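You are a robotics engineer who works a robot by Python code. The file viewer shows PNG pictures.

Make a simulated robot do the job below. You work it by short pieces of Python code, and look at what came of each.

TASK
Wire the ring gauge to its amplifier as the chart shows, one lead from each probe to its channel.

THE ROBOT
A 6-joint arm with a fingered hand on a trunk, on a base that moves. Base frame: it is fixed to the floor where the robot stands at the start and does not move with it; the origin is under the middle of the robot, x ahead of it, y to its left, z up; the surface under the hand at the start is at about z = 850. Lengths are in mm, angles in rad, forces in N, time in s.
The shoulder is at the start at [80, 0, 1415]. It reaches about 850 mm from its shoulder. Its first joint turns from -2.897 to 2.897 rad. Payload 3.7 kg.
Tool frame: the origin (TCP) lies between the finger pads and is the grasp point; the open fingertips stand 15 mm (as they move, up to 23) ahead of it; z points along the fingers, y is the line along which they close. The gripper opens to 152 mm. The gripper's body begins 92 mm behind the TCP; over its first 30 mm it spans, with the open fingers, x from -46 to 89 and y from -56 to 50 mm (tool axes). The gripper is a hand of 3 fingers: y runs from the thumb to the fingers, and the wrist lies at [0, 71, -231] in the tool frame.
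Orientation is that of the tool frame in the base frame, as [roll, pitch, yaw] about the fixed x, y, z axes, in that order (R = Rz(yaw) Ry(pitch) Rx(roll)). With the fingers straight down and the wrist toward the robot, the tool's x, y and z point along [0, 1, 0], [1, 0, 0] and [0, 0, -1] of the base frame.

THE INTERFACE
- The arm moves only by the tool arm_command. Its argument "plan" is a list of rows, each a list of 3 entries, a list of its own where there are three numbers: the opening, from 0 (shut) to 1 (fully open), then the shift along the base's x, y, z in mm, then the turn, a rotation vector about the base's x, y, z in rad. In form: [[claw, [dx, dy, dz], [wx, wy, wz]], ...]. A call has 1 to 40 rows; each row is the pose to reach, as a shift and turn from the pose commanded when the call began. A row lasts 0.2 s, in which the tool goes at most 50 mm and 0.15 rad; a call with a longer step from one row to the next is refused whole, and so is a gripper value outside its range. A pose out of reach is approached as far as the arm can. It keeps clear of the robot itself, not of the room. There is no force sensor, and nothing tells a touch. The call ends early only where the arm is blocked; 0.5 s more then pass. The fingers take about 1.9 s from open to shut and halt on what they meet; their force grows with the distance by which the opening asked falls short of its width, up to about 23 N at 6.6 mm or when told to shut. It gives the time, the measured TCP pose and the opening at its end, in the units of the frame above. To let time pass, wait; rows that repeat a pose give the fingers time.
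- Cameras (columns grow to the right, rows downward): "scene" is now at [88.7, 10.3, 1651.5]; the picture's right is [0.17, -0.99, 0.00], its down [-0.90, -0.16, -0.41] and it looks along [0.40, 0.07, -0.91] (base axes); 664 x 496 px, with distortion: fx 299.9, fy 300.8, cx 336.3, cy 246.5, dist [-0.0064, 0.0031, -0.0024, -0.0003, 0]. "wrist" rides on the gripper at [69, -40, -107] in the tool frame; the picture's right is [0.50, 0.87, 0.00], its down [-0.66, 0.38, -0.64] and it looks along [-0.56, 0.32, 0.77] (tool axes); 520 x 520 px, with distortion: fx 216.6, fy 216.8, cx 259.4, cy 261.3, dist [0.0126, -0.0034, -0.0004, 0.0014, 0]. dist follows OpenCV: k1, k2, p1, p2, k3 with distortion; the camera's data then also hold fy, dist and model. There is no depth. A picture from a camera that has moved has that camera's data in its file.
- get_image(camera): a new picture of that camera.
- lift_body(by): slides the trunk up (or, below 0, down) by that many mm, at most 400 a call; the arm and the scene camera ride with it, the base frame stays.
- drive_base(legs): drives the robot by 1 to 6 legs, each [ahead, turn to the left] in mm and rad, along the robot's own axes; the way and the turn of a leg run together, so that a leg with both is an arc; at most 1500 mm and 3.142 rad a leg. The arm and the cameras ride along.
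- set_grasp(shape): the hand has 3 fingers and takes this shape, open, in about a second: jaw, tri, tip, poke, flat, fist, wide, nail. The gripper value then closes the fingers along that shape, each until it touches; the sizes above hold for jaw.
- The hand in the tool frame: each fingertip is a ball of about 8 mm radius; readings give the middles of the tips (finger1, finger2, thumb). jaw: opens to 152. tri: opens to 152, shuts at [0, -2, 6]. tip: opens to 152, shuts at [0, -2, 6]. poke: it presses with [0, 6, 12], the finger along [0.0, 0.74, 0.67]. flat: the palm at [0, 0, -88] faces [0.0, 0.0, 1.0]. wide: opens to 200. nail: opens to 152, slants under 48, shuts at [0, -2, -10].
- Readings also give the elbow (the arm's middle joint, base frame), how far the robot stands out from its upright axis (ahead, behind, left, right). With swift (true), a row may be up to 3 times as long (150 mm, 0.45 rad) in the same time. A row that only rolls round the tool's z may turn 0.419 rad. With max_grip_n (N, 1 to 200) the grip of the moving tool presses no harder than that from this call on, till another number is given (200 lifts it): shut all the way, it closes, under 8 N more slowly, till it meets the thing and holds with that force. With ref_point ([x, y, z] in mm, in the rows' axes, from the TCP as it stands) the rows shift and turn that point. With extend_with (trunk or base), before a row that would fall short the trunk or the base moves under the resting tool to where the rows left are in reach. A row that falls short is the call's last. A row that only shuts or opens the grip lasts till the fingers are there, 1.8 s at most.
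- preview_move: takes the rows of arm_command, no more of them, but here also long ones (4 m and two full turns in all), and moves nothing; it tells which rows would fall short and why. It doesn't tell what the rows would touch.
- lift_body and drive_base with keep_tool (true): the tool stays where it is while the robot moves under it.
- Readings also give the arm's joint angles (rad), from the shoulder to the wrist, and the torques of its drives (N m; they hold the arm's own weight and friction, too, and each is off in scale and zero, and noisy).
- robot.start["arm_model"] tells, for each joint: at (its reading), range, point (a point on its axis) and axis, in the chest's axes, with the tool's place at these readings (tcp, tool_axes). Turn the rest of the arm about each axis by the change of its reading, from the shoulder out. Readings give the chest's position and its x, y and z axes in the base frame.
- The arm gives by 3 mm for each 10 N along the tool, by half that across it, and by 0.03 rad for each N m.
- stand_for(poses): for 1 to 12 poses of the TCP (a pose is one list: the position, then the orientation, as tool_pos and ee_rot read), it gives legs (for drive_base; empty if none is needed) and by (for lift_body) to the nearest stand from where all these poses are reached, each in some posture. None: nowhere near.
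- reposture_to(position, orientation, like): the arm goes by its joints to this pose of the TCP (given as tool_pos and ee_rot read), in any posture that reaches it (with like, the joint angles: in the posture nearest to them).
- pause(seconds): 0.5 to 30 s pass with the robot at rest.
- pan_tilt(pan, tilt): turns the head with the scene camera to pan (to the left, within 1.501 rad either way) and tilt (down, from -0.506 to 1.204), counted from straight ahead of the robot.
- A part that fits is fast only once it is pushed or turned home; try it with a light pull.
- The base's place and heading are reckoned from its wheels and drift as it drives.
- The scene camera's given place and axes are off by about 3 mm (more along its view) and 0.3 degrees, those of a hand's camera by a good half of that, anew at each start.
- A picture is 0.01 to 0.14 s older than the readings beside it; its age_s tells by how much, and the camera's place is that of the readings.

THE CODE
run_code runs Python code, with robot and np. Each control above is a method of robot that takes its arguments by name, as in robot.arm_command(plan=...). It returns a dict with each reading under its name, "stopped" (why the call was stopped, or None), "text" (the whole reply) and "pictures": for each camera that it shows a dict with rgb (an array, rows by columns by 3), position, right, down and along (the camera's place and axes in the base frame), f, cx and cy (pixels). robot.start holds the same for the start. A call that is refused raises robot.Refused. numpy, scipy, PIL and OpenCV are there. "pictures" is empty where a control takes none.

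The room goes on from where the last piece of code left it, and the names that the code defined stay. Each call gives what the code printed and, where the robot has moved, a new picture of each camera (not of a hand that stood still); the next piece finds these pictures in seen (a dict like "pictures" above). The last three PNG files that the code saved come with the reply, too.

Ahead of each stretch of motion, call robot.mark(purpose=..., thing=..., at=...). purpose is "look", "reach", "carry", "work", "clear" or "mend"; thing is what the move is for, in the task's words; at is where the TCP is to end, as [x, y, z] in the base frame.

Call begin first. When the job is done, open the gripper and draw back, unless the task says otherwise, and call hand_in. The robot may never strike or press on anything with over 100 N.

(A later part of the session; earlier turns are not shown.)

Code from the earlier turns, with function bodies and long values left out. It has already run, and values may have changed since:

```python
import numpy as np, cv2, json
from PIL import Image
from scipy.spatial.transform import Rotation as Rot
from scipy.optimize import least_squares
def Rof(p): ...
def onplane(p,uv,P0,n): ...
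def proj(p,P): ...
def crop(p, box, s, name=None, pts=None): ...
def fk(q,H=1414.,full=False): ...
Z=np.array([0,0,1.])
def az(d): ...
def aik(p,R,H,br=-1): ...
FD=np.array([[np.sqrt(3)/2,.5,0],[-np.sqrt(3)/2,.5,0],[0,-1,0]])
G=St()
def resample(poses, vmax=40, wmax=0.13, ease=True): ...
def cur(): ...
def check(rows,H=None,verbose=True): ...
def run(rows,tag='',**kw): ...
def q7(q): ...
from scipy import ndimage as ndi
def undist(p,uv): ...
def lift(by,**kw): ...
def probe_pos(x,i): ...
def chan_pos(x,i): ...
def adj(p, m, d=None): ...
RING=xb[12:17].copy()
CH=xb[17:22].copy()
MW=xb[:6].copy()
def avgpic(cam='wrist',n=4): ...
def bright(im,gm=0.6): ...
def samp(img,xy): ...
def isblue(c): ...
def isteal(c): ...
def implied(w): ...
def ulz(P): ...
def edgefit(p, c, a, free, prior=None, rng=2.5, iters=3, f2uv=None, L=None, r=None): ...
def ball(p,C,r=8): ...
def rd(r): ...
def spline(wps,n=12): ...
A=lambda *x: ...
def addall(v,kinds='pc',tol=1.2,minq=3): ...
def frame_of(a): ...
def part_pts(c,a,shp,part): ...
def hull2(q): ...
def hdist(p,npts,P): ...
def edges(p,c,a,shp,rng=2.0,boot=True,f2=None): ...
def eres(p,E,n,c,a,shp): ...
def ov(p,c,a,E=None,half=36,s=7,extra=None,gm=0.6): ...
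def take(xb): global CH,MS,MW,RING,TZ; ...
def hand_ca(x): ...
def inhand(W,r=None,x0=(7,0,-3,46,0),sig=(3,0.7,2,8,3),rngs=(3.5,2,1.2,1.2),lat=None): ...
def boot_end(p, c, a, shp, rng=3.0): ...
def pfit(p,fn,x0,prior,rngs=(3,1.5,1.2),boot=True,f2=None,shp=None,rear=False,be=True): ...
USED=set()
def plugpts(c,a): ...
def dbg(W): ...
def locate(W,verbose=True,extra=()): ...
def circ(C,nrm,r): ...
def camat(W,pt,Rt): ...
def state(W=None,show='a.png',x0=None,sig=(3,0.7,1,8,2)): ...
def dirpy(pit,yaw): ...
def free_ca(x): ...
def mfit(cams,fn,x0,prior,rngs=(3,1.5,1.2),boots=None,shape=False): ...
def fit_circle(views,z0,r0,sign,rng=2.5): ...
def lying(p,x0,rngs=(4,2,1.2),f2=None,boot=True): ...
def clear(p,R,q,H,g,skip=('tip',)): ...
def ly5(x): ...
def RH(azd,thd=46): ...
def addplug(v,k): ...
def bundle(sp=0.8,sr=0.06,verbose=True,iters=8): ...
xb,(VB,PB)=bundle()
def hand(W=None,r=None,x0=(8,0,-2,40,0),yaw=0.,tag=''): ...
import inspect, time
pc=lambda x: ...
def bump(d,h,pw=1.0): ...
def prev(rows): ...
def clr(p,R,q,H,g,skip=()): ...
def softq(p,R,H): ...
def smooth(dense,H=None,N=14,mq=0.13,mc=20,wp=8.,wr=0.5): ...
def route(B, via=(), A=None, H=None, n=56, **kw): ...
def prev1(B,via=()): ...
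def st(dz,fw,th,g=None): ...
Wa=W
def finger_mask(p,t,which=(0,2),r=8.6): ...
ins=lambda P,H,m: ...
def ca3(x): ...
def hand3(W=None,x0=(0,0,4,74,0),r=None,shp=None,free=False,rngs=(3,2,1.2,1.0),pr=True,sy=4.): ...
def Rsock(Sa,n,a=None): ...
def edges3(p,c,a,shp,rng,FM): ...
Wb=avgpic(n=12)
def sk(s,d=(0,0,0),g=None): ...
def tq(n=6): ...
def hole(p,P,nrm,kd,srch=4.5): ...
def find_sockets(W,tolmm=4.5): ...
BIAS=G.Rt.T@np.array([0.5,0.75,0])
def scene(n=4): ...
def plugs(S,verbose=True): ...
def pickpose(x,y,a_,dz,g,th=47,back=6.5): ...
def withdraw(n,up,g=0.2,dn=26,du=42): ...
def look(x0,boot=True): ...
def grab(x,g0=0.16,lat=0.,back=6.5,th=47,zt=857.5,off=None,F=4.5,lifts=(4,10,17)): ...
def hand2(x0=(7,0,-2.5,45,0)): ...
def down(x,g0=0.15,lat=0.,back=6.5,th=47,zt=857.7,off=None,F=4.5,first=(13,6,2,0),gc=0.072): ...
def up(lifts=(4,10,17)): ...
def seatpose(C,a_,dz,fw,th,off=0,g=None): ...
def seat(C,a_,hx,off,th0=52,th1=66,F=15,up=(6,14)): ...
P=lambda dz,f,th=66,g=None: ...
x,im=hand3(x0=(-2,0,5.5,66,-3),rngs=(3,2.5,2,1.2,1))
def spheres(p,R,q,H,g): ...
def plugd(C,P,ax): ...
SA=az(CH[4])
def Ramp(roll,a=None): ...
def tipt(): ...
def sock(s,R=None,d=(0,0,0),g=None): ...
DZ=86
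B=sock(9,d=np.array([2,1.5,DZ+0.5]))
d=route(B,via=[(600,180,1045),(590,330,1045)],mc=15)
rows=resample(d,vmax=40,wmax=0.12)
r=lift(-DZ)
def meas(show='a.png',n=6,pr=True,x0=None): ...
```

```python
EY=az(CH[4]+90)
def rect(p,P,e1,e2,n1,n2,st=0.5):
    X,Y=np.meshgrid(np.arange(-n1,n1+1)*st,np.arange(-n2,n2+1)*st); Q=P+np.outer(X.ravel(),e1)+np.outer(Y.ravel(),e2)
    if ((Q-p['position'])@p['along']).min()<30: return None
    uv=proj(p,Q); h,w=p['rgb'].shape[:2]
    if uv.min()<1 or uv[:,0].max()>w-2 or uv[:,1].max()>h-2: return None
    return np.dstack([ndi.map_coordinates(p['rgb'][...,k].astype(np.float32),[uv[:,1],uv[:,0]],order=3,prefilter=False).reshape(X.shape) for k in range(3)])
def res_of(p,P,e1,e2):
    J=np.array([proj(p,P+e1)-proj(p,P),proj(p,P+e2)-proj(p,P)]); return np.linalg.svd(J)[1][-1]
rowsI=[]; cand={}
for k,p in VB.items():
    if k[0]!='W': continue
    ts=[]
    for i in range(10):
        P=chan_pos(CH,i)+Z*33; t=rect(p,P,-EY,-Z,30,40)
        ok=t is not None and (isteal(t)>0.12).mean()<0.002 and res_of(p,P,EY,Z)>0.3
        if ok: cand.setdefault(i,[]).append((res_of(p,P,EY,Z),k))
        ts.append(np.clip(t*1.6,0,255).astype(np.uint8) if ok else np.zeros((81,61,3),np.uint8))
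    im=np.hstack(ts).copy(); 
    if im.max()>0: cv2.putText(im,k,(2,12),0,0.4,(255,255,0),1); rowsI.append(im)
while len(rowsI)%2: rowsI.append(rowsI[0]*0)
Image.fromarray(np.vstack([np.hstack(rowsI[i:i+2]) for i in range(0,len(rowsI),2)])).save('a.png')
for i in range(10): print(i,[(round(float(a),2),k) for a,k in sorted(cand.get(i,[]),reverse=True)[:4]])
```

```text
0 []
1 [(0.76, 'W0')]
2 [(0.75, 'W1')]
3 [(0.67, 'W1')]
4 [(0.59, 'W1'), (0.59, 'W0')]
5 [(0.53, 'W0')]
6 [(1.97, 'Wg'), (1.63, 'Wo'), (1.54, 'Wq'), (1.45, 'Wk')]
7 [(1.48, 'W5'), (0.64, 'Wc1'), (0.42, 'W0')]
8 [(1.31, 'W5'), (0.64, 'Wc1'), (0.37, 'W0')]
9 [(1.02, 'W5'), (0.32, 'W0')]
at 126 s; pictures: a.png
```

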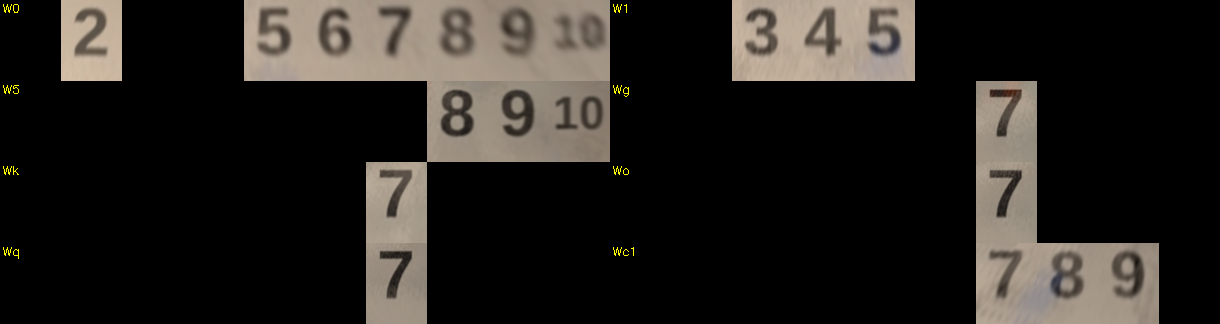

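```python
DP=lambda i: chan_pos(CH,i)+Z*37
TPL={i:rect(VB[k],DP(i),-EY,-Z,26,30).mean(2).astype(np.float32) for i,k in {1:'W0',2:'W1',3:'W1',4:'W0',5:'W0',6:'Wo',7:'W5',8:'W5',9:'W5'}.items()}
def match(p,P,e1,e2,T,srch=9):
    t=rect(p,P,e1,e2,T.shape[1]//2+srch,T.shape[0]//2+srch)
    if t is None: return None
    m=cv2.matchTemplate(t.mean(2).astype(np.float32),T,cv2.TM_CCOEFF_NORMED); i,j=np.unravel_index(m.argmax(),m.shape)
    if m[i,j]<0.82 or min(i,j)==0 or max(i,j)==2*srch: return None
    if (isteal(t[i:i+T.shape[0],j:j+T.shape[1]])>0.12).mean()>0.02: return None
    f=lambda a,b,c:0.5*(a-c)/(a-2*b+c); di=i-srch+f(*m[i-1:i+2,j]); dj=j-srch+f(*m[i,j-1:j+2])
    return proj(p,P+e1*dj*0.5+e2*di*0.5),m[i,j]
def inner(p,P,srch=4.0):
    # the dark hole inside a channel's ring
    t=rect(p,P,-EY,-Z,40,40,0.25)
    if t is None: return None
    v=t.mean(2); g=np.arange(-40,41)*0.25; X,Y=np.meshgrid(g,g); rr=np.hypot(X,Y); an=np.arctan2(Y,X); s=slice(20,61)
    F=lambda K: cv2.filter2D(v,-1,(K[s,s]/K[s,s].sum()).astype(np.float32))
    sec=np.array([F((rr>3.3)&(rr<=4.8)&(np.cos(an-k*np.pi/6)>np.cos(np.pi/12))) for k in range(12)]); cen=F(rr<2.1)
    sc=(sec.min(0)-cen)/(np.median(sec,0)+5); sc[rr>srch]=-9; i,j=np.unravel_index(sc.argmax(),sc.shape)
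    if sc[i,j]<0.12 or sec[:,i,j].max()>1.35*np.median(sec[:,i,j]): return None
    c=np.array([X[i,j],Y[i,j]]); bg=np.median(sec[:,i,j]); lo=cen[i,j]
    for it in range(5):
        w=np.clip(((bg-v)/(bg-lo)-0.25)/0.5,0,1)*(np.hypot(X-c[0],Y-c[1])<3.8); c=np.array([(w*X).sum(),(w*Y).sum()])/w.sum()
    return proj(p,P-EY*c[0]-Z*c[1])
def find_sockets(W,tolmm=4.5):
    p=adj(W,MW); obs=[]
    for kd in 'pc':
        for i in range(10):
            P=probe_pos(RING,i) if kd=='p' else chan_pos(CH,i); nrm=Z if kd=='p' else -SA; v=p['position']-P; tgt=np.linalg.norm(P-G.S)<1
            if kd=='c' and i in TPL and np.linalg.norm(v)<380 and v@nrm>0.2*np.linalg.norm(v):
                o=match(p,DP(i),-EY,-Z,TPL[i])
                if o is not None: obs.append(('d',i,DP(i),o[0],0.35))
            if (kd,i) in USED or np.linalg.norm(v)>340 or v@nrm<0.25*np.linalg.norm(v): continue
            o=hole(p,P,nrm,kd,tolmm)
            if o is None and kd=='c' and np.linalg.norm(v)<200:
                o=inner(p,P); o=None if o is None else (o,)
            if o is not None: obs.append((kd,i,P,o[0],0.1 if tgt else 0.18))
    return obs
def locate(W,verbose=True,r=None):
    obs=find_sockets(W); p0,R0=implied(W); r=G.r if r is None else r; d0=(np.array(r['tool_pos'])-p0)/2
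    if np.abs(d0).max()>2: d0*=0
    f=lambda d: np.concatenate([(proj(adj(W,MW,d),o[2])-o[3])/o[4] for o in obs]+[(d[:3]-d0)/0.85,d[3:]/0.08])
    s=least_squares(f,np.zeros(6),loss='soft_l1',f_scale=2); d=s.x
    Rd=Rot.from_rotvec(np.radians(d[3:])).as_matrix(); cam=W['position']
    pt=cam+d[:3]+Rd@(p0-cam); sd=np.sqrt(np.diag(np.linalg.inv(s.jac.T@s.jac)))[:3]
    if verbose: print('  locate',' '.join(o[0]+str(o[1]) for o in obs),'sd',sd,'res %.1f'%(np.abs(s.fun[:-6]).max() if obs else 0),'tool-cmd',pt-G.p)
    G.obs=obs
    return pt,Rd@R0
e=meas(n=10)
```

```text
x3 [-4.77 -0.48  7.17 69.47 -2.55] res 0.27 n 39/13 tipdist [12.42 12.52 12.67] pin tip [ 5.27 -1.75 32.82] 
  locate c0 d7 d8 d9 sd [0.39 0.15 0.37] res 0.5 tool-cmd [-1.94  0.2   0.11]
  tip-socket [-8.28  1.76 -1.05] axis off 1.6 deg [ 1.    0.01 -0.03]
at 126 s; pictures: a.png
```

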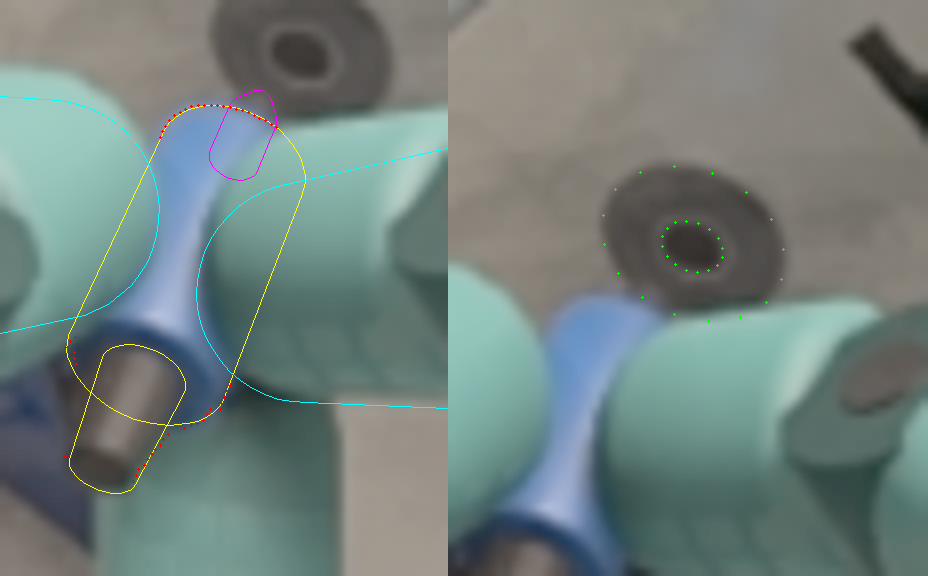

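```python
def edges3(p,c,a,shp,rng,FM):
    img=p['rgb'].astype(float); out=[]; H=[hull2(proj(p,part_pts(c,a,shp,k))) for k in (0,1)]
    ax=proj(p,c+a)-proj(p,c); ax/=np.linalg.norm(ax); uc=proj(p,c)
    bl=lambda q:(q[...,2]-q[...,1])/(q.mean(-1)+8); b2=lambda q:(q[...,2]-q[...,0])/(q.mean(-1)+8)
    for k in (0,1):
        h=np.vstack([H[k][0],H[k][0][:1]]); s=np.r_[0,np.cumsum(np.linalg.norm(np.diff(h,axis=0),axis=1))]; t=np.arange(0,s[-1],0.8)
        P=np.c_[np.interp(t,s,h[:,0]),np.interp(t,s,h[:,1])]; T=np.roll(P,-1,0)-np.roll(P,1,0); T/=np.linalg.norm(T,axis=1)[:,None]; N=np.c_[T[:,1],-T[:,0]]
        if ((P-P.mean(0))*N).sum()<0: N=-N
        ok=np.ones(len(P),bool)
        for F in FM: ok&=~ins(P,F,1.2)
        if k==0: ok&=~ins(P,H[1],1.5)
        else: ok&=(N@ax>-0.35)
        P,N=P[ok],N[ok]; ss=np.arange(-rng-2.25,rng+2.26,0.25)
        if not len(P): continue
        cols=samp(img,P[:,None,:]+ss[None,:,None]*N[:,None,:])
        for P0,N0,col in zip(P,N,cols):
            best=None; front=(P0-uc)@ax>0; B=bl(col); B2=b2(col)
            for j in range(9,len(ss)-9):
                ci=col[j-7:j-4].mean(0); co=col[j+5:j+8].mean(0); d=co-ci; n=np.linalg.norm(d)
                if n<6: continue
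                if k==0:
                    if bl(ci)<0.1 or bl(co)>bl(ci)-0.08 or (front and b2(co)>0.12): continue
                    f=B
                else:
                    if b2(ci)>0.22: continue
                    if not (b2(co)>b2(ci)+0.25 or (ci.sum()<0.75*co.sum())): continue
                    f=B2
                u=(col[j-1:j+2]-ci)@d/n**2; fi,fo=f[j-7:j-4].mean(),f[j+5:j+8].mean(); w=n
                if abs(fo-fi)>0.18:
                    # chroma edge, set right for the two sides' brightness
                    v=np.clip((f[j-1:j+2]-fi)/(fo-fi),-.3,1.3); mi,mo=ci.mean()+8,co.mean()+8; u=v*mi/np.maximum(v*mi+(1-v)*mo,1); w=max(n,abs(fo-fi)*100)
                if u[0]<.5<u[2]:
                    q=ss[j]+(0.5-u[1])/max((u[2]-u[0])/2,1e-3)*0.25; sc=w/(1+(q/rng)**2)*(u[2]-u[0])
                    if best is None or sc>best[0]: best=(sc,q)
            if best is not None: out.append((*(P0+N0*best[1]),k))
    return np.array(out).reshape(-1,3)
Wn=G.W; xs=G.x3.copy(); rr={'fingertips':[[11.4,7.0,4.1],[-11.2,6.0,6.1],[0.35,-12.6,4.9]]}
x,i1=hand3(Wa,x0=(0.5,-.2,2.9,71,-5),r=rr,free=True); x,i2=hand3(Wb,x0=(0.5,-.2,2.9,74,-5),r=rr,free=True); x,i3=hand3(Wn,x0=xs,free=True); x,i4=hand3(Wn,x0=xs)
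Image.fromarray(np.hstack([i1,i2,i4])).save('a.png')
```

```text
x3 [ 0.46 -0.26  2.51 69.61 -5.94] res 0.21 n 53/55 tipdist [12.8  12.69 12.47] pin tip [ 8.78 -2.75 28.39] [26.    6.7   3.61  2.56 10.  ]
  x3 [ 0.44 -0.41  2.58 72.56 -6.86] res 0.27 n 56/49 tipdist [12.95 12.85 12.4 ] pin tip [ 7.6  -3.29 28.81] [26.    6.73  2.64  2.72 10.  ]
  x3 [-4.91 -0.51  7.19 68.04 -2.32] res 0.12 n 41/47 tipdist [12.52 12.53 12.62] pin tip [ 5.81 -1.66 32.59] [26.    6.96  3.69  2.49 10.  ]
  x3 [-4.82 -0.55  7.19 67.5  -2.39] res 0.17 n 40/48 tipdist [12.43 12.59 12.6 ] pin tip [ 6.15 -1.75 32.48]
at 126 s; pictures: a.png
```

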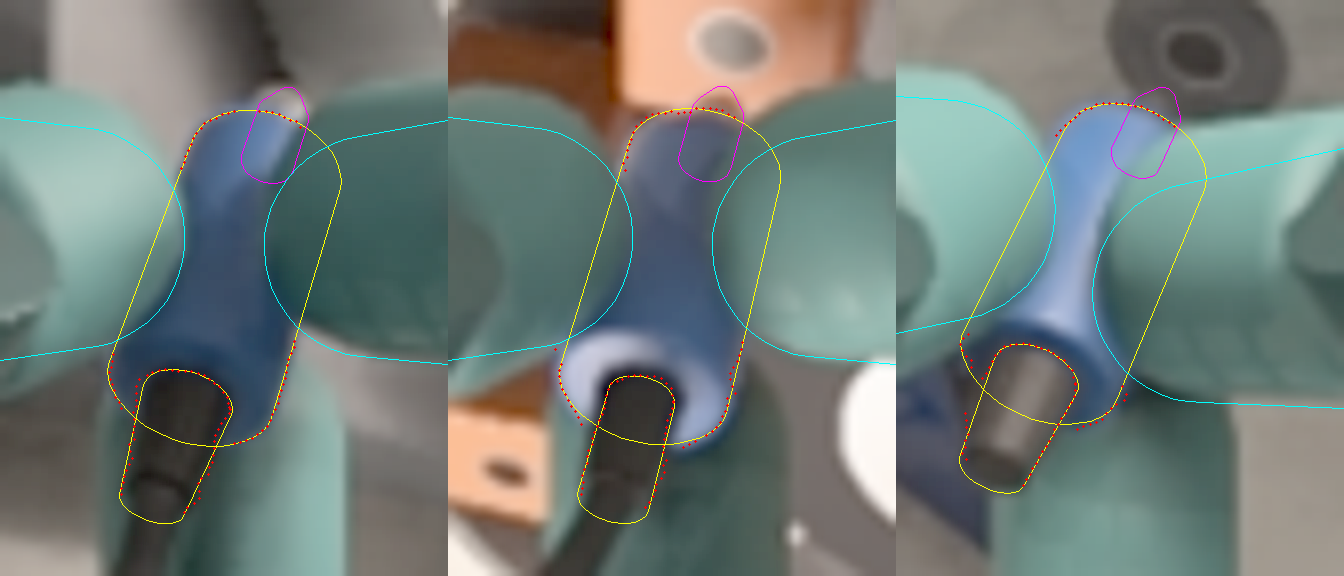

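```python
src=inspect.getsource(edges3).replace("if abs(fo-fi)>0.18:","if abs(fo-fi)>0.18 and 0.7<(ci.mean()+8)/(co.mean()+8)<1.43:"); exec(src); EDG3=src
e=meas(n=10,show=None)
def aim(maxrot=3.):
    # new hand turn that lines the plug up, and the offset between asked and real place
    G.off=G.pt-G.p; v=np.cross(G.Rt@G.a,G.Sa); G.Rs=Rot.from_rotvec(v*0.7).as_matrix()@G.R; G.dR=G.Rt@G.R.T
def sk(s,d=(0,0,0),g=None): return (G.S-G.Sa*s-G.dR@G.Rs@tipt()+np.array(d,float)-G.off,G.Rs,G.g if g is None else g)
aim(); robot.mark(purpose='work',thing='push the plug into channel 1',at=sk(-8.7)[0].tolist())
r=run([sk(5),sk(2),sk(0.5),sk(-1.2),sk(-3.2)],'in'); rd(r); e=meas()
```

```text
x3 [-4.86 -0.54  7.02 68.35 -2.25] res 0.20 n 39/45 tipdist [12.48 12.58 12.6 ] pin tip [ 5.65 -1.66 32.49] 
  locate c0 d7 d8 d9 sd [0.39 0.15 0.37] res 0.5 tool-cmd [-1.94  0.2   0.11]
  tip-socket [-8.45  1.57 -0.6 ] axis off 0.6 deg [ 1.   -0.   -0.01]
in t 127.1 pos [595.9 452.  953. ] err [-3.22  0.82  1.01] rot err [ 0.24 -0.07 -0.09] gap 12.1 H 1338.1 q [-0.87  0.61  1.   -0.09 -0.49  1.73]
   tips [[7.2, 0.6, 2.6], [-5.8, 11.5, 5.7], [-7.4, -12.8, 7.7]] pinch 24.5 gap 12.1 tq [3.07, 12.39, 1.64, 4.41, -0.32, 1.24, 0.1]
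  x3 [-4.64 -0.98  6.17 68.   -3.26] res 0.24 n 40/44 tipdist [12.32 12.51 12.21] pin tip [ 5.71 -2.56 31.62] 
  locate d8 sd [0.55 0.8  0.49] res 0.1 tool-cmd [-3.92  0.82  0.21]
  tip-socket [0.5  1.41 0.82] axis off 1.0 deg [1.   0.02 0.01]
at 127 s; pictures: scene, wrist, a.png
```

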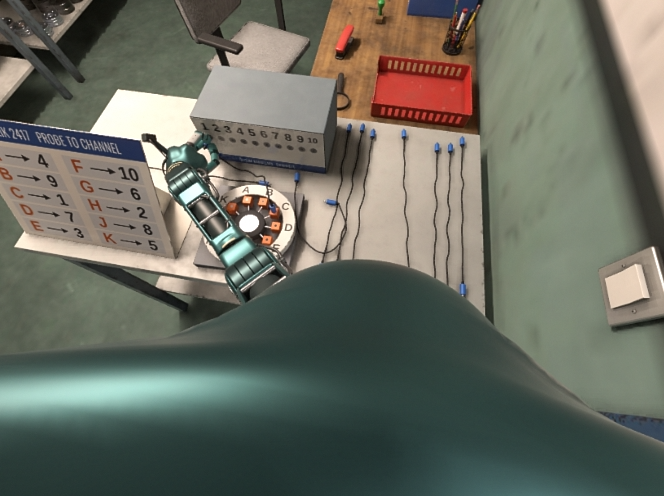

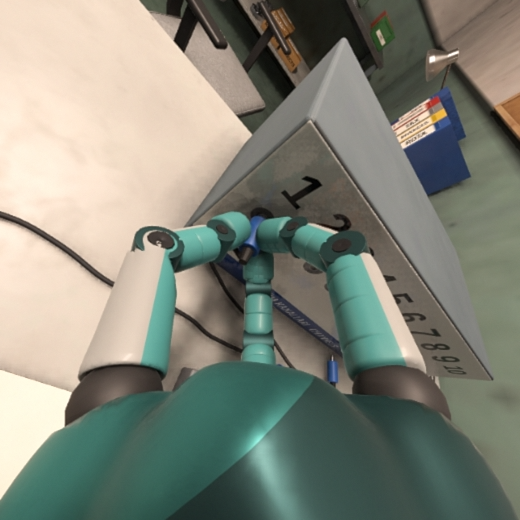

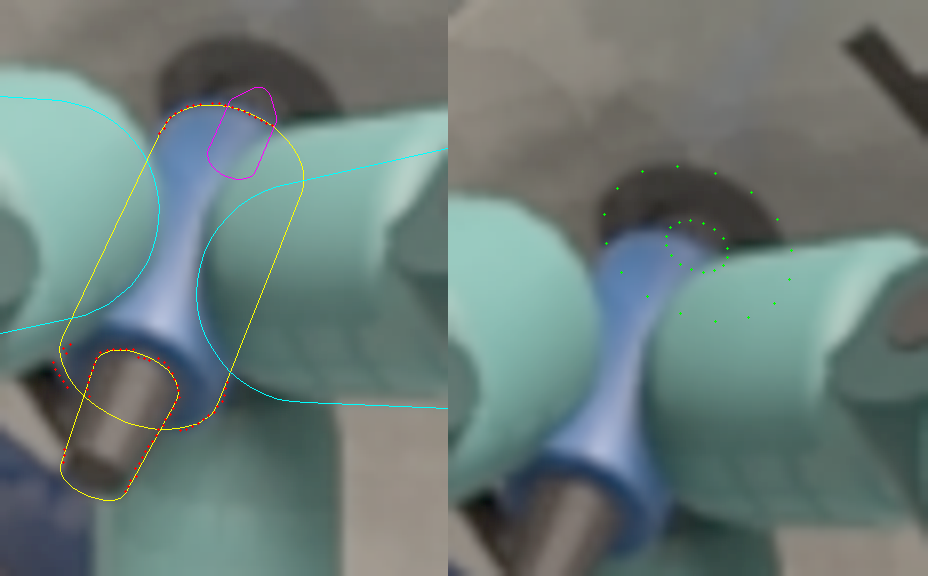

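```python
pt,Rt=locate(Wn,r={'tool_pos':[585.6,452.4,951.1]}); VB['Wn']=camat(Wn,pt,Rt); TPL[0]=rect(VB['Wn'],DP(0),-EY,-Z,26,30).mean(2).astype(np.float32)
def arc(p,P,rad=9.0,srch=2.5):
    img=p['rgb'].astype(float); ph=np.radians(np.arange(0,360,6)); D=np.outer(np.cos(ph),EY)+np.outer(np.sin(ph),Z); ss=np.arange(-srch-2,srch+2.01,0.2); out=[]
    for d in D:
        col=samp(img,proj(p,P+np.outer(rad+ss,d))); v=col.mean(1); best=None
        for j in range(10,len(ss)-10):
            ci,co=col[j-10:j-5].mean(0),col[j+6:j+11].mean(0)
            if max(abs(isteal(ci)),abs(isteal(co)))>0.13 or max(isblue(ci),isblue(co))>0.1 or ci.mean()>0.85*co.mean(): continue
            u=(v[j-1:j+2]-ci.mean())/(co.mean()-ci.mean())
            if u[0]<.5<u[2]:
                q=ss[j]+(0.5-u[1])/((u[2]-u[0])/2)*0.2; sc=(co.mean()-ci.mean())*(u[2]-u[0])
                if best is None or sc>best[0]: best=(sc,q)
        if best: out.append(proj(p,P+d*(rad+best[1])))
    return np.array(out).reshape(-1,2)
E=arc(VB['Wn'],G.S); rr=np.array([np.linalg.norm(onplane(VB['Wn'],u,G.S,SA)-G.S) for u in E]); print('ring radius',len(E),rr.mean(),rr.std()); RRAD=float(np.median(rr))
def locate(W,verbose=True,r=None):
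    obs=find_sockets(W); p0,R0=implied(W); r=G.r if r is None else r; d0=(np.array(r['tool_pos'])-p0)/2; E=np.zeros((0,2))
    if np.abs(d0).max()>2: d0*=0
    def f(d):
        cm=adj(W,MW,d); ea=[]
        if len(E):
            dr=np.c_[n_,np.ones(len(E))]@Rof(cm).T; Q=cm['position']+dr*((G.S-cm['position'])@SA/(dr@SA))[:,None]; ea=(np.linalg.norm(Q-G.S,axis=1)-RRAD)/0.3
        return np.concatenate([(proj(cm,o[2])-o[3])/o[4] for o in obs]+[ea,(d[:3]-d0)/0.85,d[3:]/0.08])
    s=least_squares(f,np.zeros(6),loss='soft_l1',f_scale=2)
    if G.Sa[2]>-.5 and np.linalg.norm(W['position']-G.S)<200 and not any(np.linalg.norm(o[2]-G.S)<1 for o in obs):
        E=arc(adj(W,MW,s.x),G.S)
        if len(E)>=10: n_=undist(W,E); n_=n_[:,:2]/(n_[:,2:] if n_.shape[1]==3 else 1); s=least_squares(f,s.x,loss='soft_l1',f_scale=2)
        else: E=E[:0]
    d=s.x; Rd=Rot.from_rotvec(np.radians(d[3:])).as_matrix(); cam=W['position']
    pt=cam+d[:3]+Rd@(p0-cam); sd=np.sqrt(np.diag(np.linalg.inv(s.jac.T@s.jac)))[:3]
    if verbose: print('  locate',' '.join(o[0]+str(o[1]) for o in obs),'arc',len(E),'sd',sd,'res %.1f'%(np.abs(s.fun[:-6]).max() if len(s.fun)>6 else 0),'tool-cmd',pt-G.p)
    G.obs=obs
    return pt,Rd@R0
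e=meas(n=10)
```

```text
locate c0 d7 d8 d9 sd [0.39 0.15 0.37] res 0.5 tool-cmd [-13.54   1.84  -0.26]
ring radius 42 9.129807566061396 0.3376428929172947
  x3 [-4.59 -1.03  6.1  68.28 -3.09] res 0.20 n 38/43 tipdist [12.29 12.56 12.18] pin tip [ 5.61 -2.51 31.61] 
  locate d0 d8 arc 26 sd [0.37 0.17 0.32] res 0.7 tool-cmd [-3.57  0.29  0.37]
  tip-socket [0.8  0.85 0.87] axis off 0.7 deg [1.   0.01 0.01]
at 127 s; pictures: a.png
```

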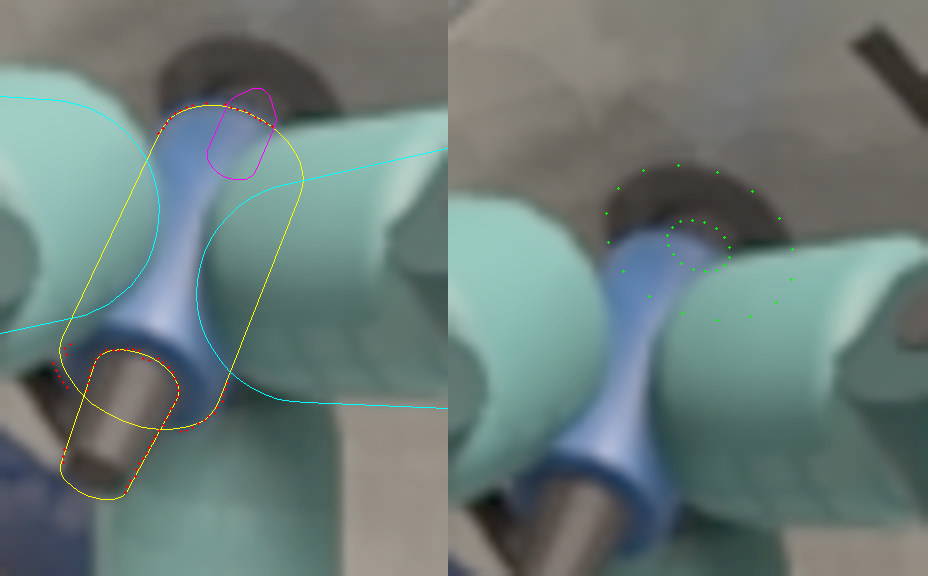

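```python
def push(dist,lat=(0,0,0),n=3,**kw):
    p0=G.p.copy(); r=run([(p0+(G.Sa*dist+np.array(lat,float))*t,G.R,G.g) for t in np.linspace(0,1,n+1)[1:]],'push',**kw); rd(r); return r
r=push(3,(0,-0.5,-0.5),max_grip_n=19); e=meas()
```

```text
push t 128.0 pos [598.6 451.6 952.2] err [-3.52  0.91  0.71] rot err [ 0.24 -0.15  0.04] gap 12.6 H 1339.6 q [-0.86  0.61  0.99 -0.08 -0.48  1.72]
   tips [[6.8, -0.1, 2.7], [-5.8, 11.5, 5.7], [-7.4, -12.8, 7.7]] pinch 24.5 gap 12.6 tq [4.96, 11.93, 1.81, 3.95, -0.23, 1.26, 0.1]
  x3 [-4.82 -0.72  6.2  67.5  -3.98] res 0.29 n 31/45 tipdist [12.06 12.22 12.41] pin tip [ 5.75 -2.64 31.53] 
  locate d0 c2 d8 arc 24 sd [0.35 0.18 0.31] res 2.0 tool-cmd [-4.09  0.28  0.55]
  tip-socket [3.26 0.48 0.77] axis off 1.9 deg [1.   0.03 0.02]
at 128 s; pictures: scene, wrist, a.png
```

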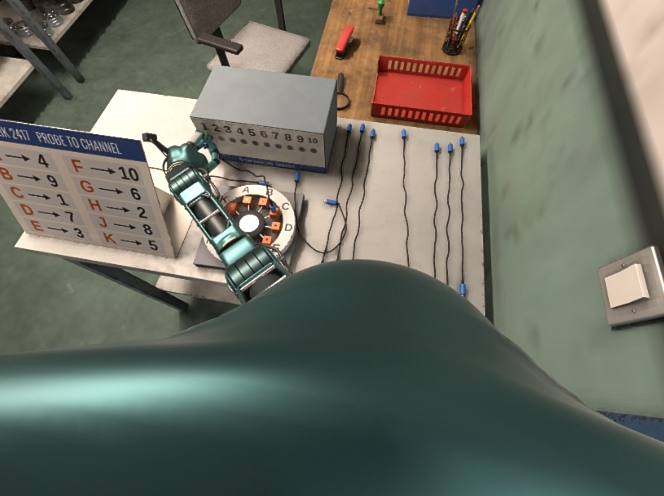

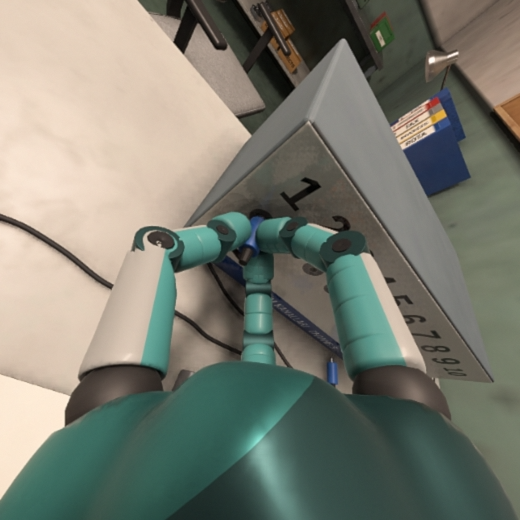

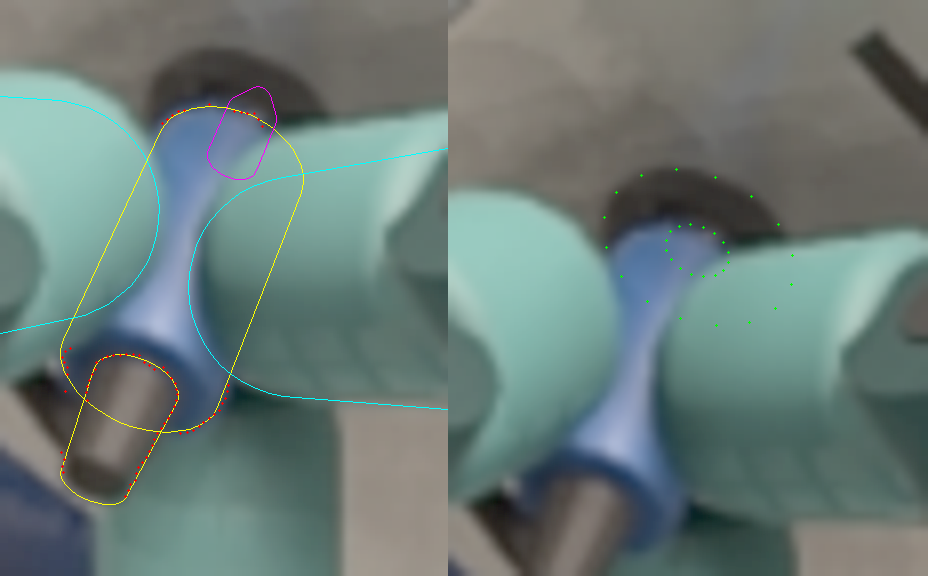

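```python
r=push(8,(0,-0.4,-0.4),n=4); e=meas()
```

```text
push t 129.1 pos [605.3 451.5 952.2] err [-4.82  1.19  1.11] rot err [ 0.24 -0.07  0.03] gap 12.5 H 1339.6 q [-0.85  0.63  0.96 -0.06 -0.47  1.7 ]
   tips [[6.8, -0.1, 2.7], [-5.8, 11.5, 5.7], [-7.4, -12.8, 7.7]] pinch 24.5 gap 12.5 tq [6.58, 13.32, 1.81, 4.18, -0.61, 1.43, -0.02]
  x3 [-4.81 -1.08  6.05 65.2  -6.65] res 0.27 n 41/44 tipdist [12.02 12.49 12.  ] pin tip [ 6.67 -4.27 30.84] 
  locate c2 d8 arc 0 sd [0.44 0.35 0.42] res 0.8 tool-cmd [-6.73  0.91  1.46]
  tip-socket [8.38 2.09 2.77] axis off 5.5 deg [1.   0.06 0.07]
at 129 s; pictures: scene, wrist, a.png
```

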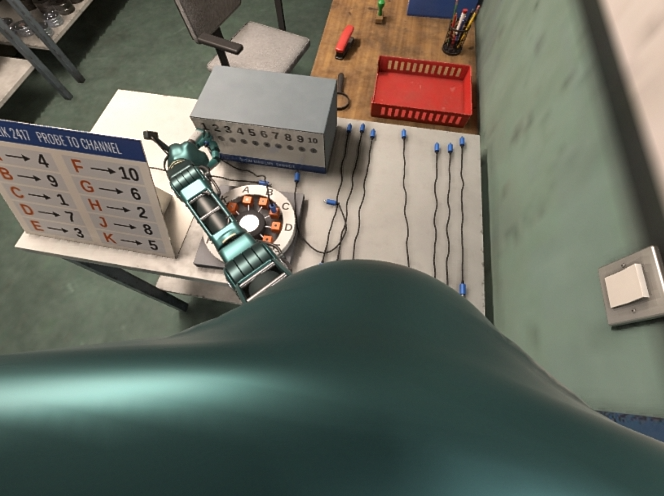

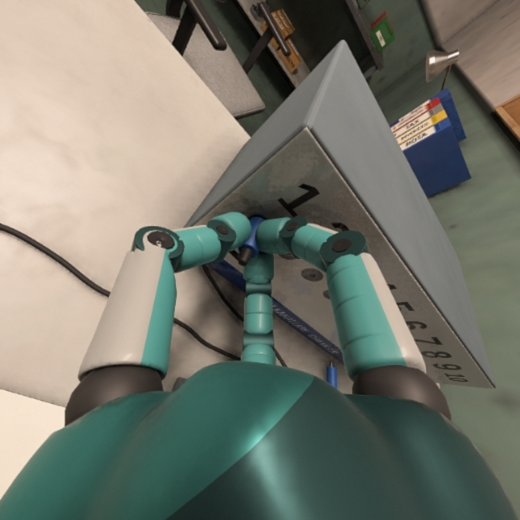

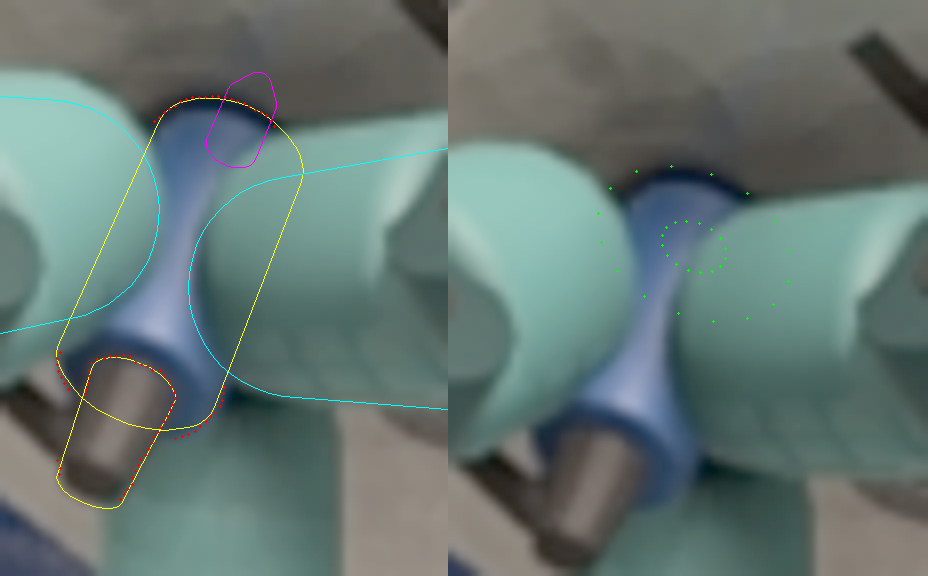

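```python
im0=bright(crop(G.W,(231,183,297,255),8),0.6)
r=push(-6.5,(0,0.6,0.6),n=3); e=meas(x0=(-4.8,-0.7,7,68,-3)); Image.fromarray(np.hstack([G.im[:,:448],im0,bright(crop(G.W,(231,183,297,255),8),0.6)])).save('a.png')
```

```text
push t 130.0 pos [603.4 451.7 953.2] err [-0.22  0.81  1.51] rot err [ 0.04 -0.02 -0.11] gap 12.4 H 1338.3 q [-0.86  0.62  0.98 -0.07 -0.48  1.71]
   tips [[6.8, -0.1, 2.7], [-5.8, 11.5, 5.7], [-7.4, -12.8, 7.7]] pinch 24.5 gap 12.4 tq [1.45, 11.61, 1.62, 4.59, -0.15, 0.86, 0.16]
  x3 [-4.83 -1.2   6.58 65.48 -7.53] res 0.31 n 39/44 tipdist [12.06 12.57 11.85] pin tip [ 6.73 -4.88 31.32] 
  locate c2 d8 arc 0 sd [0.42 0.35 0.42] res 0.6 tool-cmd [-0.98  0.04  1.08]
  tip-socket [8.12 2.36 2.99] axis off 6.0 deg [0.99 0.08 0.07]
at 130 s; pictures: scene, wrist, a.png
```

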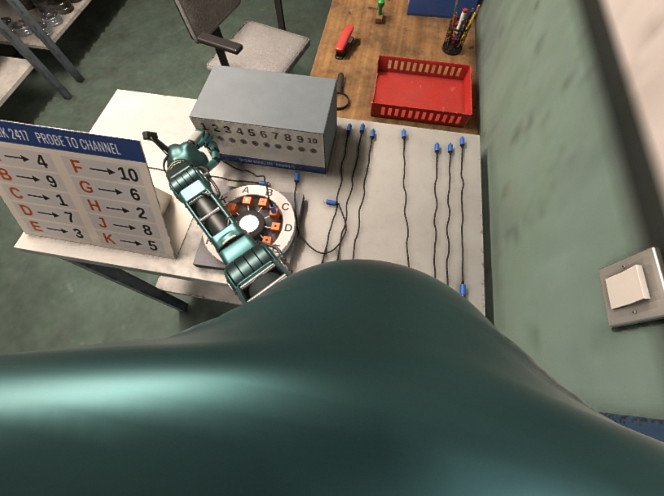

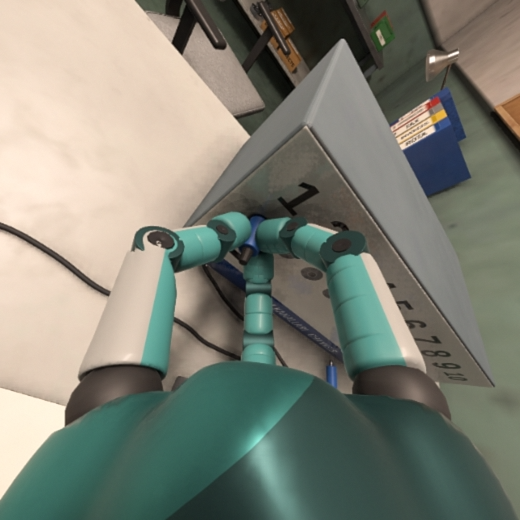

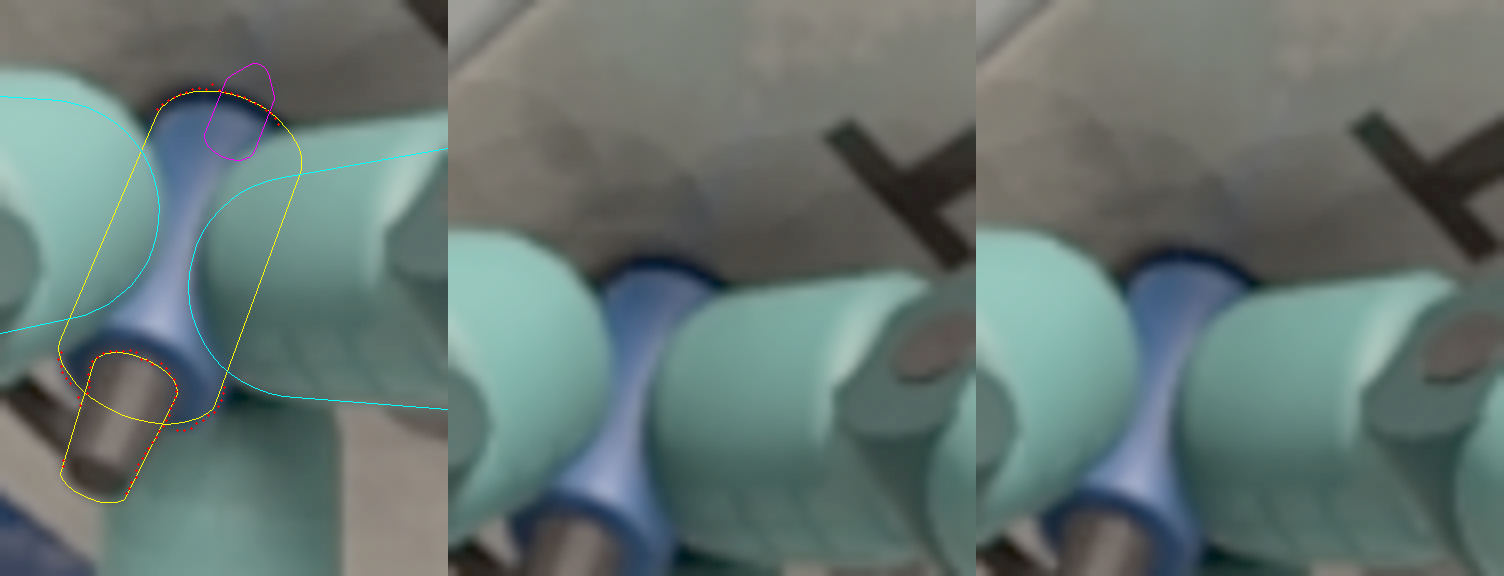

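```python
USED.add(('c',0))
for (x_,y_) in ((533,103),(540,30),(460,80),(600,-30),(450,-50),(340,50),(340,-130),(340,-240)):
    for H in (1340,1426):
        s=''
        for a_ in range(-180,180,15):
            p,R,g=pickpose(x_,y_,a_,0,0.15); q,m=aik(p,R,H)
            if q is None or m<0.03: s+='   .'; continue
            cl=clear(p,R,q,H,g); bad=[k for k,v in cl.items() if v[0]<3 and k!='table']
            s+='   '+bad[0][0].upper() if bad else '%4.0f'%(q[5]*10)
        print('%3d %4d %d'%(x_,y_,H),s)
print(' '*13,''.join('%4d'%a for a in range(-180,180,15)))
```

```text
533  103 1340    .   .   .   .   .   .   .  27   P   P   P  13  10   7   4   .   .   .   .   .   .   .   .   .
533  103 1426    .   .   .   .   .   .   .  29   P   P   P  12   8   5   2  -1  -4  -7   .   .   .   .   .   .
540   30 1340    .   .   .   .   A   .  28  25  22  19  15  11   8   5   2   .   .   .   .   .   .   .   .   .
540   30 1426    .   .   .   .   .   .   .  27  23  19  14  10   6   3   0  -3  -6   .   .   .   .   .   .   .
460   80 1340    .   . -25 -27 -29   .  29  27  24  21  18  13   9   6   4   .   .   .   .   .   .   .   .   .
460   80 1426    .   .   .   . -26 -29   .  29  26  22  17  12   8   4   1  -1  -4   .   .   .   .   .   .   .
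600  -30 1340    .   .   .   .   .   .  27  24  20  17  13   9   6   4   1  -2  -6   .   .   .   .   .   .   .
600  -30 1426    .   .   .   .   .   .   .  26  21  16  11   8   4   1  -2   .   .   .   .   .   .   .   .   .
450  -50 1340  -24 -26 -28   .   .  29  26  24  20  16  12   8   5   .   .   .   .   .   .   .   . -18   . -21
450  -50 1426    .   . -25 -28   .   .  28  25  21  16  10   6   3   1  -2   .   .   . -12   .   .   .   .   .
340   50 1340    .   .   . -28   .   .   .  28  26  24  20  13   7   4   .   .   .   .   .   .   .   .   .   .
340   50 1426  -21 -23 -24 -26 -28 -29   .   .  28  25  20  12   5   2  -1   .   .   .   .   .   .   .   .   .
340 -130 1340  -27 -29   .   .  29  27  25  21  16  10   6   3   .   .   .   .   .   .   .   .   .   .   .   .
340 -130 1426  -25 -27 -29   .   .  29  26  22  15   8   4   1  -1   .   .   .   .   .   .   . -19 -20 -22 -23
340 -240 1340    W   .   .  28  26  23  19  15  11   7   4   .   .   .   .   .   .   .   .   .   .   W   W   W
340 -240 1426    W -29   .   .  27  24  20  14   9   5   2  -1   .   .   .   .   W   .   .   .   .   .   .   W
              -180-165-150-135-120-105 -90 -75 -60 -45 -30 -15   0  15  30  45  60  75  90 105 120 135 150 165
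at 130 s; pictures: none, as the robot has not moved
```

```python
def letgo(n,g=0.19,steps=((2,0),(6,3),(11,12),(15,26))):
    p,R,_=cur(); return [(p,R,0.125)]+[(p-G.Sa*b+n*u,R,g) for b,u in steps]
nn=Rot.from_rotvec(SA*np.radians(15)).apply(Z); w=letgo(nn); check(w)
robot.mark(purpose='clear',thing='plug in channel 1',at=(w[-1][0]+[0,0,60]).tolist()); r=run(w,'let go'); r=lift(60)
for a_ in (70,78,84,88):
    print(a_,[[round(float(aik(*pickpose(533,103,a_,dz,0.15,th=th)[:2],H)[1]),2) for dz in (0,20)] for th in (47,50) for H in (1380,1400,1420)])
S=scene(); pl=plugs(S); Image.fromarray(bright(crop(S,(170,110,400,290),6),0.9)).save('a.png')
```

```text
rows 5 margin 0.46 max dq 0.09 q end [-0.87  0.56  1.18 -0.07 -0.63  1.71] {'amp': (5, 'knuck', 0), 'chart': (6, 'flange', 4), 'plate': (52, 'fing', 1), 'c0': (8, 'knuck', 0)}
let go t 132.0 pos [587.6 444.  976.5] err [-1.04 -0.12 -0.3 ] rot err [ 0.25  0.08 -0.17] gap 29.1 H 1338.1 q [-0.87  0.56  1.19 -0.08 -0.62  1.72]
lift None [-1.84 -0.02 -1.  ] 1398.5 [-0.87  0.56  1.19 -0.08 -0.62  1.72]
70 [[0.01, -0.06], [0.1, 0.01], [0.2, 0.1], [0.03, -0.04], [0.12, 0.03], [0.17, 0.12]]
78 [[0.03, -0.06], [0.15, 0.03], [-0.02, 0.15], [0.06, -0.04], [0.11, 0.06], [-0.06, 0.11]]
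84 [[0.09, -0.03], [-0.03, 0.09], [-0.15, -0.03], [0.08, 0.0], [-0.08, 0.08], [-0.2, -0.08]]
88 [[-0.01, 0.01], [-0.12, -0.01], [-0.23, -0.12], [-0.06, 0.06], [-0.17, -0.06], [-0.29, -0.17]]
  px [348. 141.] at 812 95 az -1
  px [360.5 141. ] at 819 54 az -5
  px [370.3 146.4] at 802 19 az 4
  px [399.5 147. ] at 816 -76 az 4
  px [454.5 154. ] at 816 -255 az -2
  px [430.6 160. ] at 779 -179 az 1
  px [443.5 160.2] at 785 -220 az -1
  px [298.6 188.2] at 601 216 az 14
  px [331.2 212.8] at 533 102 az 88
at 133 s; pictures: scene, wrist, a.png
```

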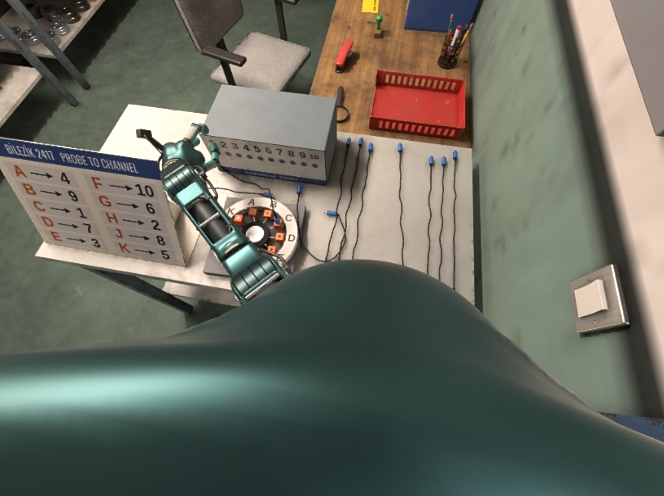

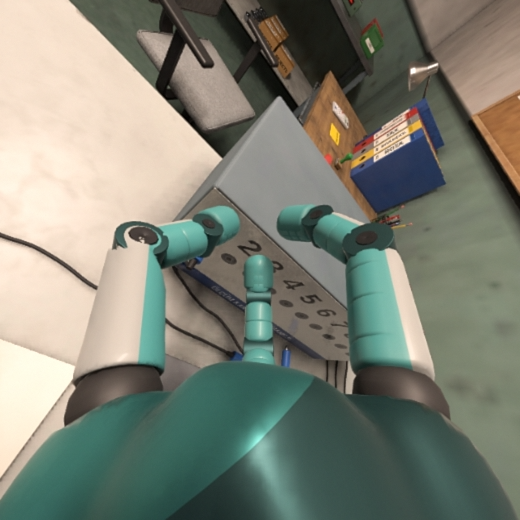

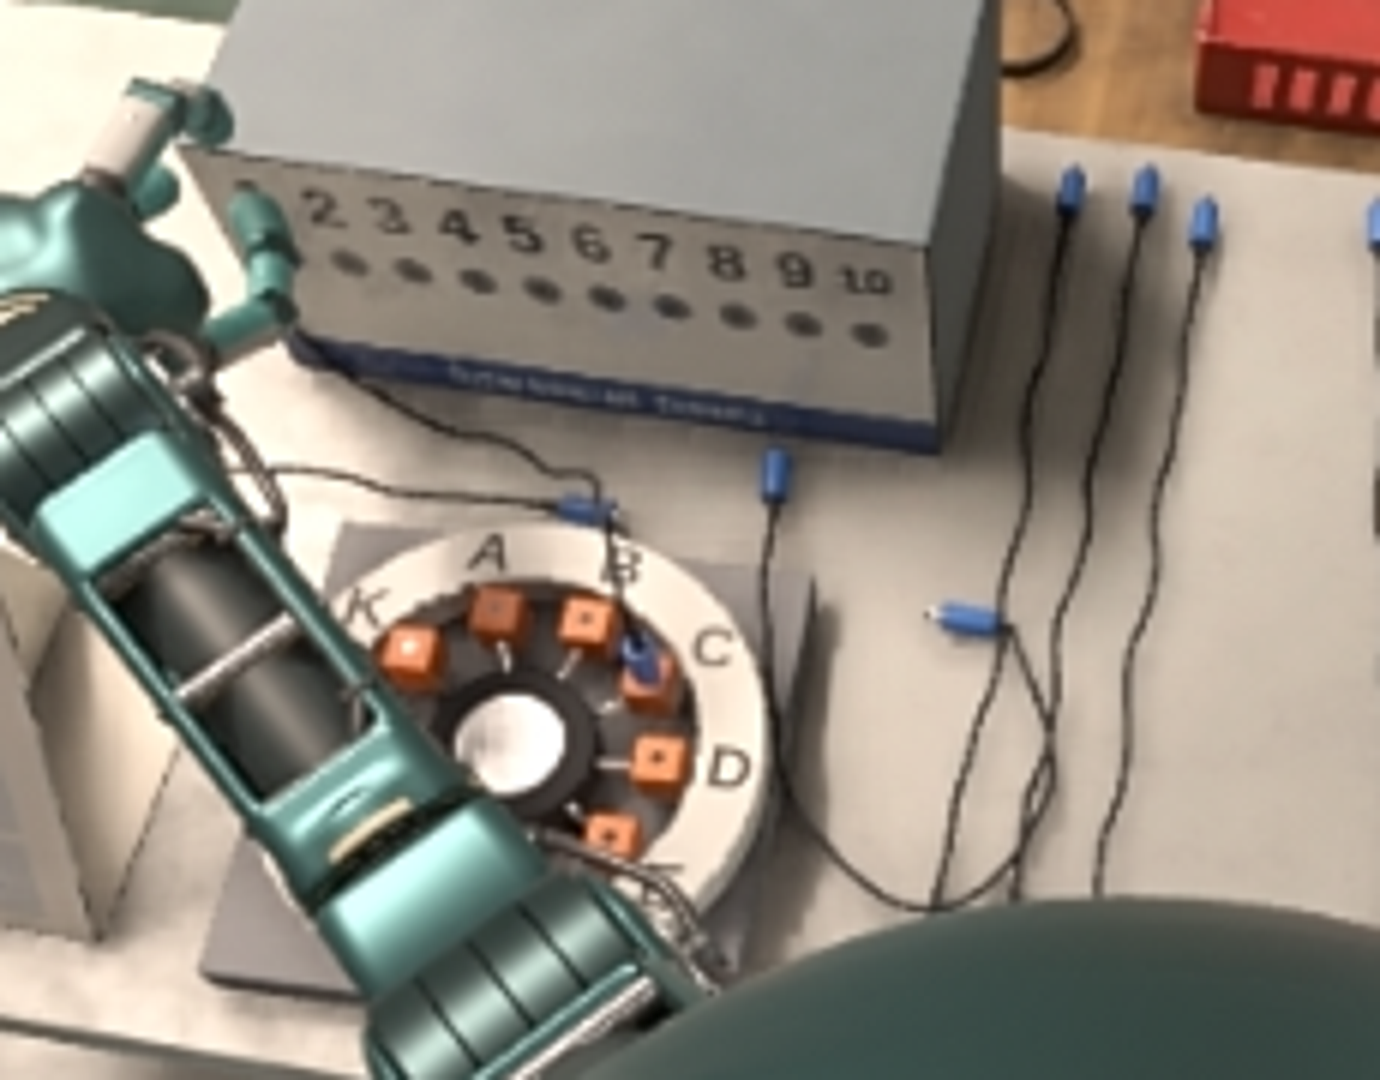

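```python
xr,e_,E_,im=lying(VB['Wc1'],[601,216,10],rngs=(4,2,1.2)); print(xr,e_,len(E_))
def ringd(C):
    return np.hypot(np.maximum(np.linalg.norm(C[:,:2]-RING[:2],axis=1)-118,0),np.maximum(C[:,2]-892,0))
for a_ in (10,18,26,34):
    s=''
    for th in (38,42,47):
        p,R,g=pickpose(xr[0],xr[1],a_,0,0.15,th=th); q,m=aik(p,R,G.H); Sp=spheres(p,R,q,G.H,g)
        C=np.array([z[0] for z in Sp[:18]]); r_=np.array([z[1] for z in Sp[:18]])
        # fill in along the fingers
        Cf=np.vstack([C[i]+(C[i+1]-C[i])*t for i in range(17) if i%6!=5 for t in (0,.33,.66,1)]); rf=np.array([r_[i]+(r_[i+1]-r_[i])*t for i in range(17) if i%6!=5 for t in (0,.33,.66,1)])
        cl=clear(p,R,q,G.H,g); s+=' | th%d m %.2f ring %.1f amp %d p2 %d'%(th,m,(ringd(Cf)-rf).min(),cl['amp'][0],cl['p2'][0])
    print(a_,s)
Image.fromarray(im).save('a.png')
```

```text
[597.04 214.51   8.1 ] 0.1809112286113848 95
10  | th38 m 0.69 ring 1.0 amp 0 p2 25 | th42 m 0.76 ring -3.1 amp 3 p2 19 | th47 m 0.81 ring -6.8 amp 7 p2 11
18  | th38 m 0.63 ring 1.6 amp 1 p2 32 | th42 m 0.69 ring -2.0 amp 4 p2 27 | th47 m 0.76 ring -5.1 amp 7 p2 21
26  | th38 m 0.55 ring 4.1 amp 2 p2 41 | th42 m 0.60 ring 1.2 amp 5 p2 37 | th47 m 0.67 ring -1.3 amp 8 p2 33
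34  | th38 m 0.44 ring 7.9 amp 3 p2 50 | th42 m 0.50 ring 6.3 amp 6 p2 47 | th47 m 0.56 ring 4.7 amp 9 p2 40
at 133 s; pictures: a.png
```

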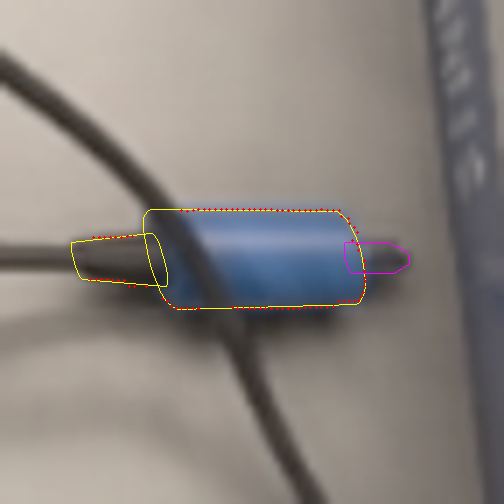

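```python
B=pickpose(xr[0]-2,xr[1]-2,22,22,0.145,th=40)
d=route(B,via=[(575,330,1045),(572,205,985),(582,203,925)],mc=8); rows=resample(d,vmax=40,wmax=0.13); mm,dq,wst=check(rows)
def safe(mm,wst,lim=2,ign=('table',)): 
    bad={k:v for k,v in wst.items() if v[0]<lim and k not in ign}
    if mm<0.02 or bad: raise RuntimeError(('unsafe',mm,bad))
safe(mm,wst)
robot.mark(purpose='reach',thing='plug of the lead for probe H',at=pickpose(xr[0],xr[1],22,0,0.145,th=40)[0].tolist()); r=run(rows,'hover'); rd(r)
x,im=look(xr); pt,Rt=locate(G.W); x2,e_,E_,_=lying(camat(G.W,pt,Rt),x); print(x2); Image.fromarray(im).save('a.png')
```

```text
rows 11 margin 0.45 max dq 0.21 q end [-0.25  0.42  1.23  0.63 -1.47  0.7 ] {'amp': (5, 'knuck', 10), 'chart': (14, 'flange', 0), 'table': (22, 'knuck', 10), 'plate': (15, 'fing', 10), 'ring': (9, 'fing', 10), 'p2': (42, 'palm', 10)}
hover t 135.9 pos [590.1 210.6 890.1] err [-1.19 -0.4   0.31] rot err [-0.03 -0.    0.29] gap 21.1 H 1398.4 q [-0.25  0.42  1.24  0.63 -1.47  0.69]
   tips [[19.0, 0.1, 5.8], [-9.5, 16.8, 5.9], [-9.4, -17.1, 7.1]] pinch 33.9 gap 21.1 tq [0.94, 10.69, 2.03, 5.21, 0.97, 0.5, 0.09]
  lying [598.22 214.92  10.2 ] res 0.25 n 77 implied-cmd [-0.56 -0.82 -0.56]
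  locate c6 c7 arc 0 sd [0.31 0.17 0.22] res 0.2 tool-cmd [-1.44 -1.08 -0.16]
[597.6  214.54  10.23]
at 136 s; pictures: scene, wrist, a.png
```

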